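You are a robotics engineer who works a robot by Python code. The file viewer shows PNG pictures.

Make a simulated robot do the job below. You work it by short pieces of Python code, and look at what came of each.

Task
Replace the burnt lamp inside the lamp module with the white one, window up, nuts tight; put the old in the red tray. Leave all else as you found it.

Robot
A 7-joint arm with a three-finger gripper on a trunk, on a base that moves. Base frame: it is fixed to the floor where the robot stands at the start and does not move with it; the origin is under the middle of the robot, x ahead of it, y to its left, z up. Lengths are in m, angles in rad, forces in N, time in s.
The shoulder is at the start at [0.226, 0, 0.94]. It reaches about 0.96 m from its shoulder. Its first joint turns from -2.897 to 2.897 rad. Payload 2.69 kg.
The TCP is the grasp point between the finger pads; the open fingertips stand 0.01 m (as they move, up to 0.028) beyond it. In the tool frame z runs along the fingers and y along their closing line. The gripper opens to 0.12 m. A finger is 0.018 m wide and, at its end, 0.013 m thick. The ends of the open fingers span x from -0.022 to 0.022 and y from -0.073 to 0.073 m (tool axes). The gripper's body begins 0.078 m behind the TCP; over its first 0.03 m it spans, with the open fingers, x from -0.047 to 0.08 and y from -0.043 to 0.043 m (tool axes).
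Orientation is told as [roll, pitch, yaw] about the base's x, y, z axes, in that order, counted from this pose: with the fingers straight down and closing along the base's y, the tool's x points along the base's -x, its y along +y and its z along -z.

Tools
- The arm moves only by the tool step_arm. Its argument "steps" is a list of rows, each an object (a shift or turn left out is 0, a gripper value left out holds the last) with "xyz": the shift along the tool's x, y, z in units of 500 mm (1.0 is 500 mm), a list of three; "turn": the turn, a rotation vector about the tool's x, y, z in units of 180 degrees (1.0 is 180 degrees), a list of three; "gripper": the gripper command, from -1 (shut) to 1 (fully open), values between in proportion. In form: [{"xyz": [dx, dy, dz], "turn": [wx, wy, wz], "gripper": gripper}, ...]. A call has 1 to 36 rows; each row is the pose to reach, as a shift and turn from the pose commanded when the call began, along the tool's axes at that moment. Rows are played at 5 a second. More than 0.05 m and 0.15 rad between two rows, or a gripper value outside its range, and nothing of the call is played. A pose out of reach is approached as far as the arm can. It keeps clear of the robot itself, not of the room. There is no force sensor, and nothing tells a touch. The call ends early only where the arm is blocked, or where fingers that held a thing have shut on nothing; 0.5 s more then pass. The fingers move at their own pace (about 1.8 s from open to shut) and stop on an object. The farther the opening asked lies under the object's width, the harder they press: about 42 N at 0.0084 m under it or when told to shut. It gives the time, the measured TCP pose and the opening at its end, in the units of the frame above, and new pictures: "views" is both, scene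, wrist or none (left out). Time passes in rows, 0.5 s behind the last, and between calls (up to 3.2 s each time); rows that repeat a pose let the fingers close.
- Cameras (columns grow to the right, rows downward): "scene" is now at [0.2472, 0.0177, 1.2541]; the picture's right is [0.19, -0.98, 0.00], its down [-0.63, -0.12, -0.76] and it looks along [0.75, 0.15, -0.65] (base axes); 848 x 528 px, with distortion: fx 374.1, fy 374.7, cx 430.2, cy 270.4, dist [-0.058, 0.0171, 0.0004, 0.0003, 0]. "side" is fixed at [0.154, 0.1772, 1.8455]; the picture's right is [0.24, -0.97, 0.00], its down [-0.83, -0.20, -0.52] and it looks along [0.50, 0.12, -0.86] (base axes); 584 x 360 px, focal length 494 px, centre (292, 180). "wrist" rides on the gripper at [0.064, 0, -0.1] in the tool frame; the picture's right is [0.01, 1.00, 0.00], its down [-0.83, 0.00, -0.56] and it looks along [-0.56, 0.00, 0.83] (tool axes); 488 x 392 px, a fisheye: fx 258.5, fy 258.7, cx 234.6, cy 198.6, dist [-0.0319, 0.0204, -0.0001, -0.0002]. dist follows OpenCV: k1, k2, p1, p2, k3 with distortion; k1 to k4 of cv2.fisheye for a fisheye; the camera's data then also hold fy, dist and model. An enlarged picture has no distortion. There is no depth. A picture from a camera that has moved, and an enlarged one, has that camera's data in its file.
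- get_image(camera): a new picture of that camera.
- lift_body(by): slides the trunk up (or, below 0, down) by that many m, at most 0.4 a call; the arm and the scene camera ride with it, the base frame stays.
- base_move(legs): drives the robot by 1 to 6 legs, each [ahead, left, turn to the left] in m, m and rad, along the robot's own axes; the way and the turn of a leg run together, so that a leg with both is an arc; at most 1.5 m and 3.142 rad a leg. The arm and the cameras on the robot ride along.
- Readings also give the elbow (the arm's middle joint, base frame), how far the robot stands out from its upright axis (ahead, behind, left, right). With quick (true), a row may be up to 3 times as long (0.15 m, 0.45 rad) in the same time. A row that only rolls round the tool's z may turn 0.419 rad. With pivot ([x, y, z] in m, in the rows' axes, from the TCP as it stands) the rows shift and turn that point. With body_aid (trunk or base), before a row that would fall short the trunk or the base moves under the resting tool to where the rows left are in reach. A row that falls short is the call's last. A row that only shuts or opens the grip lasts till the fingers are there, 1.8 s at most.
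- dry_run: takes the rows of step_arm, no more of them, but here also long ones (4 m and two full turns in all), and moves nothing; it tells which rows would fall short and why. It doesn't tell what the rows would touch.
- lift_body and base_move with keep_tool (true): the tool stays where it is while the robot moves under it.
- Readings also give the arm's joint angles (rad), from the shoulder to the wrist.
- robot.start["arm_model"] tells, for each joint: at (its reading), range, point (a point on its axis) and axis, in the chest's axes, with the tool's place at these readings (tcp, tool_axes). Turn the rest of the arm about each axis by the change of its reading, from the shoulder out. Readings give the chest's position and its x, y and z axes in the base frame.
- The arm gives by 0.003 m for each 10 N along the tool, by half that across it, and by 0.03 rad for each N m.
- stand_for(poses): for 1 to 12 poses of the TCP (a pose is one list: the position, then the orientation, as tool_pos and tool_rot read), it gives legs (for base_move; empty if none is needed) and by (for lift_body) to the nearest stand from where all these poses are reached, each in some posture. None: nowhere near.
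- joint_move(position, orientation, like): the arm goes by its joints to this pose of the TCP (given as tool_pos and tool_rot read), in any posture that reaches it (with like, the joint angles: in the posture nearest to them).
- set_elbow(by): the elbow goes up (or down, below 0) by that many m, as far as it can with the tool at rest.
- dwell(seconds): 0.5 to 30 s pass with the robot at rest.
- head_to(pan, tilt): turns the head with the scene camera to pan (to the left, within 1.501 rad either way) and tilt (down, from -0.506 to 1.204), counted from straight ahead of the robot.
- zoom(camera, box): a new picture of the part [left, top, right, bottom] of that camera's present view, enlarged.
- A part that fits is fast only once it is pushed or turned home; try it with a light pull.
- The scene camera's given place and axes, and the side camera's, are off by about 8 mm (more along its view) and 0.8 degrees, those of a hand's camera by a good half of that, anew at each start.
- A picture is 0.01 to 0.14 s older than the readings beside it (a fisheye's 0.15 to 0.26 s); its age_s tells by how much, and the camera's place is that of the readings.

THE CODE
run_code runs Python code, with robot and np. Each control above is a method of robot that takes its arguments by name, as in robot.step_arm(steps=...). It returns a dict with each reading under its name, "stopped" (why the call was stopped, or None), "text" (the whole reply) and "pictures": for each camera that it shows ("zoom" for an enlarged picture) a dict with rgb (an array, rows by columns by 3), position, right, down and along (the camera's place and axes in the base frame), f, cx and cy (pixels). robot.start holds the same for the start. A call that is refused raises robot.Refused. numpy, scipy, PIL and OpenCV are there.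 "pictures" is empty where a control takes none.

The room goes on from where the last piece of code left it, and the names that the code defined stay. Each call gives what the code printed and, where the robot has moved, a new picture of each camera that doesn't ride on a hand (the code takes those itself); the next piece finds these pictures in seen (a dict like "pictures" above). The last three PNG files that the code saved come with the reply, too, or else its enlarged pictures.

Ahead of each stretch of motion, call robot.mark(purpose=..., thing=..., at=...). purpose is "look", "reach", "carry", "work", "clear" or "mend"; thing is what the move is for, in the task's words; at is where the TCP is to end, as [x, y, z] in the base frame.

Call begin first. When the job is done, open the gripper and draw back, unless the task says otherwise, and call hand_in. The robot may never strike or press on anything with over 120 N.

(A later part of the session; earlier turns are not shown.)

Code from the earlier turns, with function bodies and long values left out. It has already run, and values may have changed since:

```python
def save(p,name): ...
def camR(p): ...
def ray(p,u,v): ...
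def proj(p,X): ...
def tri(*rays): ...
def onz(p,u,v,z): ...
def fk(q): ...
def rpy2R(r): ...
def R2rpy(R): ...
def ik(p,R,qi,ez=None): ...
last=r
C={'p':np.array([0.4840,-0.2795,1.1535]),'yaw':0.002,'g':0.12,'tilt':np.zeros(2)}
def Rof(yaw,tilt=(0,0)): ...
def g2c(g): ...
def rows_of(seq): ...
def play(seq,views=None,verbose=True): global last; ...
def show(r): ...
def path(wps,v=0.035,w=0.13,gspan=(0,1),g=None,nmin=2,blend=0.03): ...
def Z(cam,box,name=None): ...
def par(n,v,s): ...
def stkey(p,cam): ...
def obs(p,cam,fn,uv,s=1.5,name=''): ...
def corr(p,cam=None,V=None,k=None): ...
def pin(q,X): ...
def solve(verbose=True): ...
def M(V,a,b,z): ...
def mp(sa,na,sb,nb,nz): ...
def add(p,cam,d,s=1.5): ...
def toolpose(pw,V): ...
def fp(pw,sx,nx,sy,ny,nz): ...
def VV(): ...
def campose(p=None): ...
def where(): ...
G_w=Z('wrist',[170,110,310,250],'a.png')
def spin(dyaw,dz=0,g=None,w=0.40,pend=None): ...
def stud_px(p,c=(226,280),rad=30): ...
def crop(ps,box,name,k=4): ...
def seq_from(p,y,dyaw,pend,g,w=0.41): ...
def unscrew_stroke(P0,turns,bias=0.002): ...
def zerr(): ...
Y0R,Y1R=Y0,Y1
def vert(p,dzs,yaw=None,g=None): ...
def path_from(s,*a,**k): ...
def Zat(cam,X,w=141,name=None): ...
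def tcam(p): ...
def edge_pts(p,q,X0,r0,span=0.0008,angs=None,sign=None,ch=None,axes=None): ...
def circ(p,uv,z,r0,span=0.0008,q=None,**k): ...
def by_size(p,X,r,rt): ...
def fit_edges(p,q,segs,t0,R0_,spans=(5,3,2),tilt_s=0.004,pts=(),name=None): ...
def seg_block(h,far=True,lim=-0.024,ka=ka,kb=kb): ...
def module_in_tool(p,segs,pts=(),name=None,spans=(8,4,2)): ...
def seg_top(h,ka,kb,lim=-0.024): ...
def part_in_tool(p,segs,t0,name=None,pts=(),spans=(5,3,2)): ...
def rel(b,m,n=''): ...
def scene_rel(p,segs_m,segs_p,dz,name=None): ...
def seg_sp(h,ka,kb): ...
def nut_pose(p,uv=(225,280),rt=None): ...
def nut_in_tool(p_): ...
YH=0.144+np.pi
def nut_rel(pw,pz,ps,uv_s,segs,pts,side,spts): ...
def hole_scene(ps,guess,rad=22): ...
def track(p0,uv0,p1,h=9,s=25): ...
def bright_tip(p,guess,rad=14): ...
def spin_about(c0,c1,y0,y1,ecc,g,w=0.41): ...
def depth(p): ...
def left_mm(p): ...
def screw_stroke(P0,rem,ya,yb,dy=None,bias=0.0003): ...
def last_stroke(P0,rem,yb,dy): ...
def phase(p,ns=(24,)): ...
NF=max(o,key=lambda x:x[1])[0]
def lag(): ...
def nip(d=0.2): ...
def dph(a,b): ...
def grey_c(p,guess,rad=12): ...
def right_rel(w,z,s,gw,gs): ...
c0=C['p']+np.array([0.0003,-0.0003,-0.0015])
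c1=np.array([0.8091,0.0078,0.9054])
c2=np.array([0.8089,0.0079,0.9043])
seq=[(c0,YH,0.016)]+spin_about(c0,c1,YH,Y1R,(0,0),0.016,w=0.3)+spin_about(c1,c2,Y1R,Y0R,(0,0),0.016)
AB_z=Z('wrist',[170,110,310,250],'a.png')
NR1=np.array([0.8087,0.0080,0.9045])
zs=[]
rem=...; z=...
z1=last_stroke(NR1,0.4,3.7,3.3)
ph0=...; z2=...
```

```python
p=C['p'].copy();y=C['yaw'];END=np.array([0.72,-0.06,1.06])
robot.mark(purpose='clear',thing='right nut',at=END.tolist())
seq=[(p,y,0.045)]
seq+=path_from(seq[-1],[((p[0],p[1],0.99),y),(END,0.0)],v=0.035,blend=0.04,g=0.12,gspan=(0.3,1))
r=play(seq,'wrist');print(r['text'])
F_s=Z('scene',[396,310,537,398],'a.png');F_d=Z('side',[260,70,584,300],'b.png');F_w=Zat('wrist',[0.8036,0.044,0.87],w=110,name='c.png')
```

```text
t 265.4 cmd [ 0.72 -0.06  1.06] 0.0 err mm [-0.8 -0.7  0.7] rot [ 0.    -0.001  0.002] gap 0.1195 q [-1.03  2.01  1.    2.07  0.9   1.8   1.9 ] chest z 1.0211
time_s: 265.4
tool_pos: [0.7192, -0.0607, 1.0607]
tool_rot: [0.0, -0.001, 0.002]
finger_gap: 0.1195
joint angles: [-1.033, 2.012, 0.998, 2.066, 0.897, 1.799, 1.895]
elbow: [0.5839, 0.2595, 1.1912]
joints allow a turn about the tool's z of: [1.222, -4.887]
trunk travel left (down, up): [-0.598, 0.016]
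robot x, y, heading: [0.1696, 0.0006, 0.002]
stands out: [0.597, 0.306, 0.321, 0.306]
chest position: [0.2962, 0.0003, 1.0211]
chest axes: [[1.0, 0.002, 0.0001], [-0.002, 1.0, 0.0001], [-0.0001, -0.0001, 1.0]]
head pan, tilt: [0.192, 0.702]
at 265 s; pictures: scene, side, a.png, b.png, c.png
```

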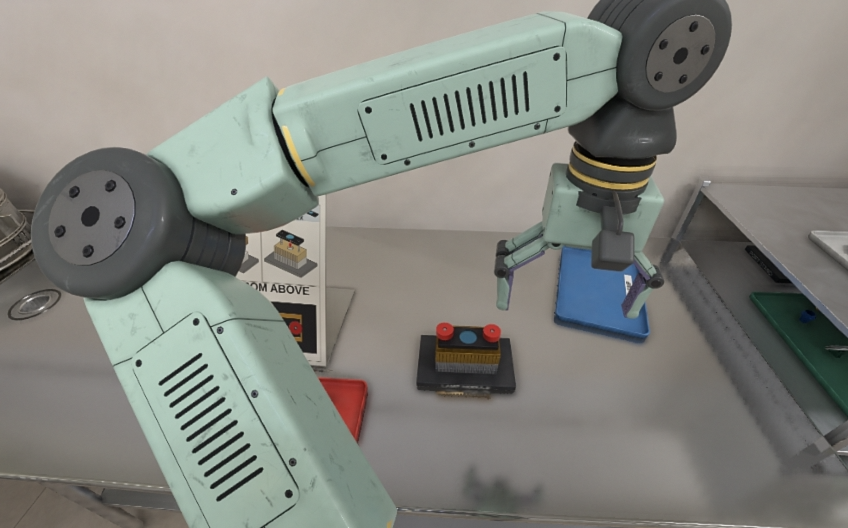

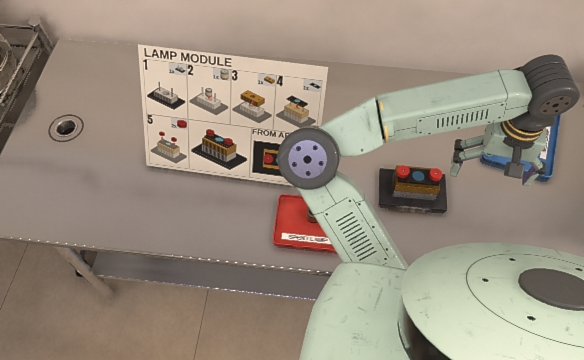

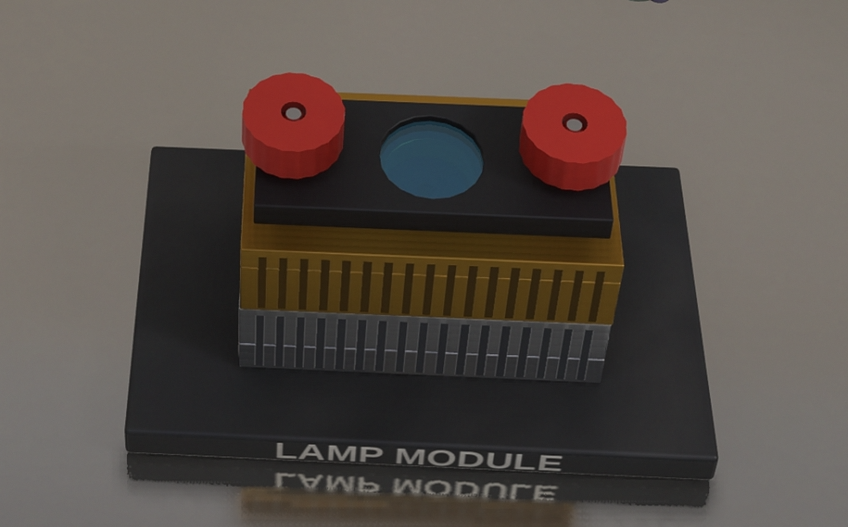

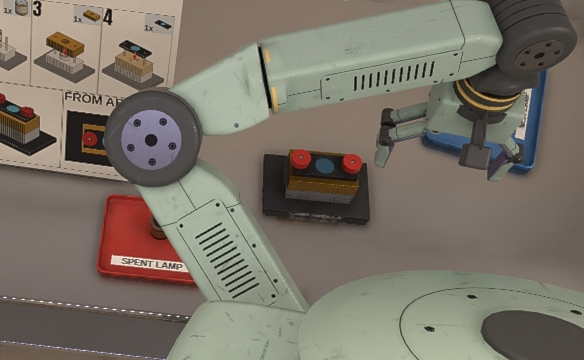

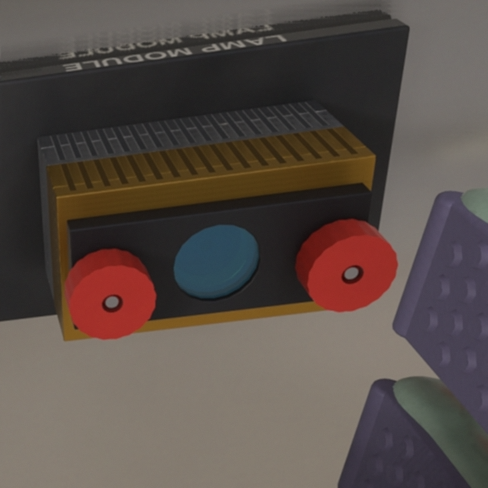

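Request:
hand_in()

```text
Handed in.
```

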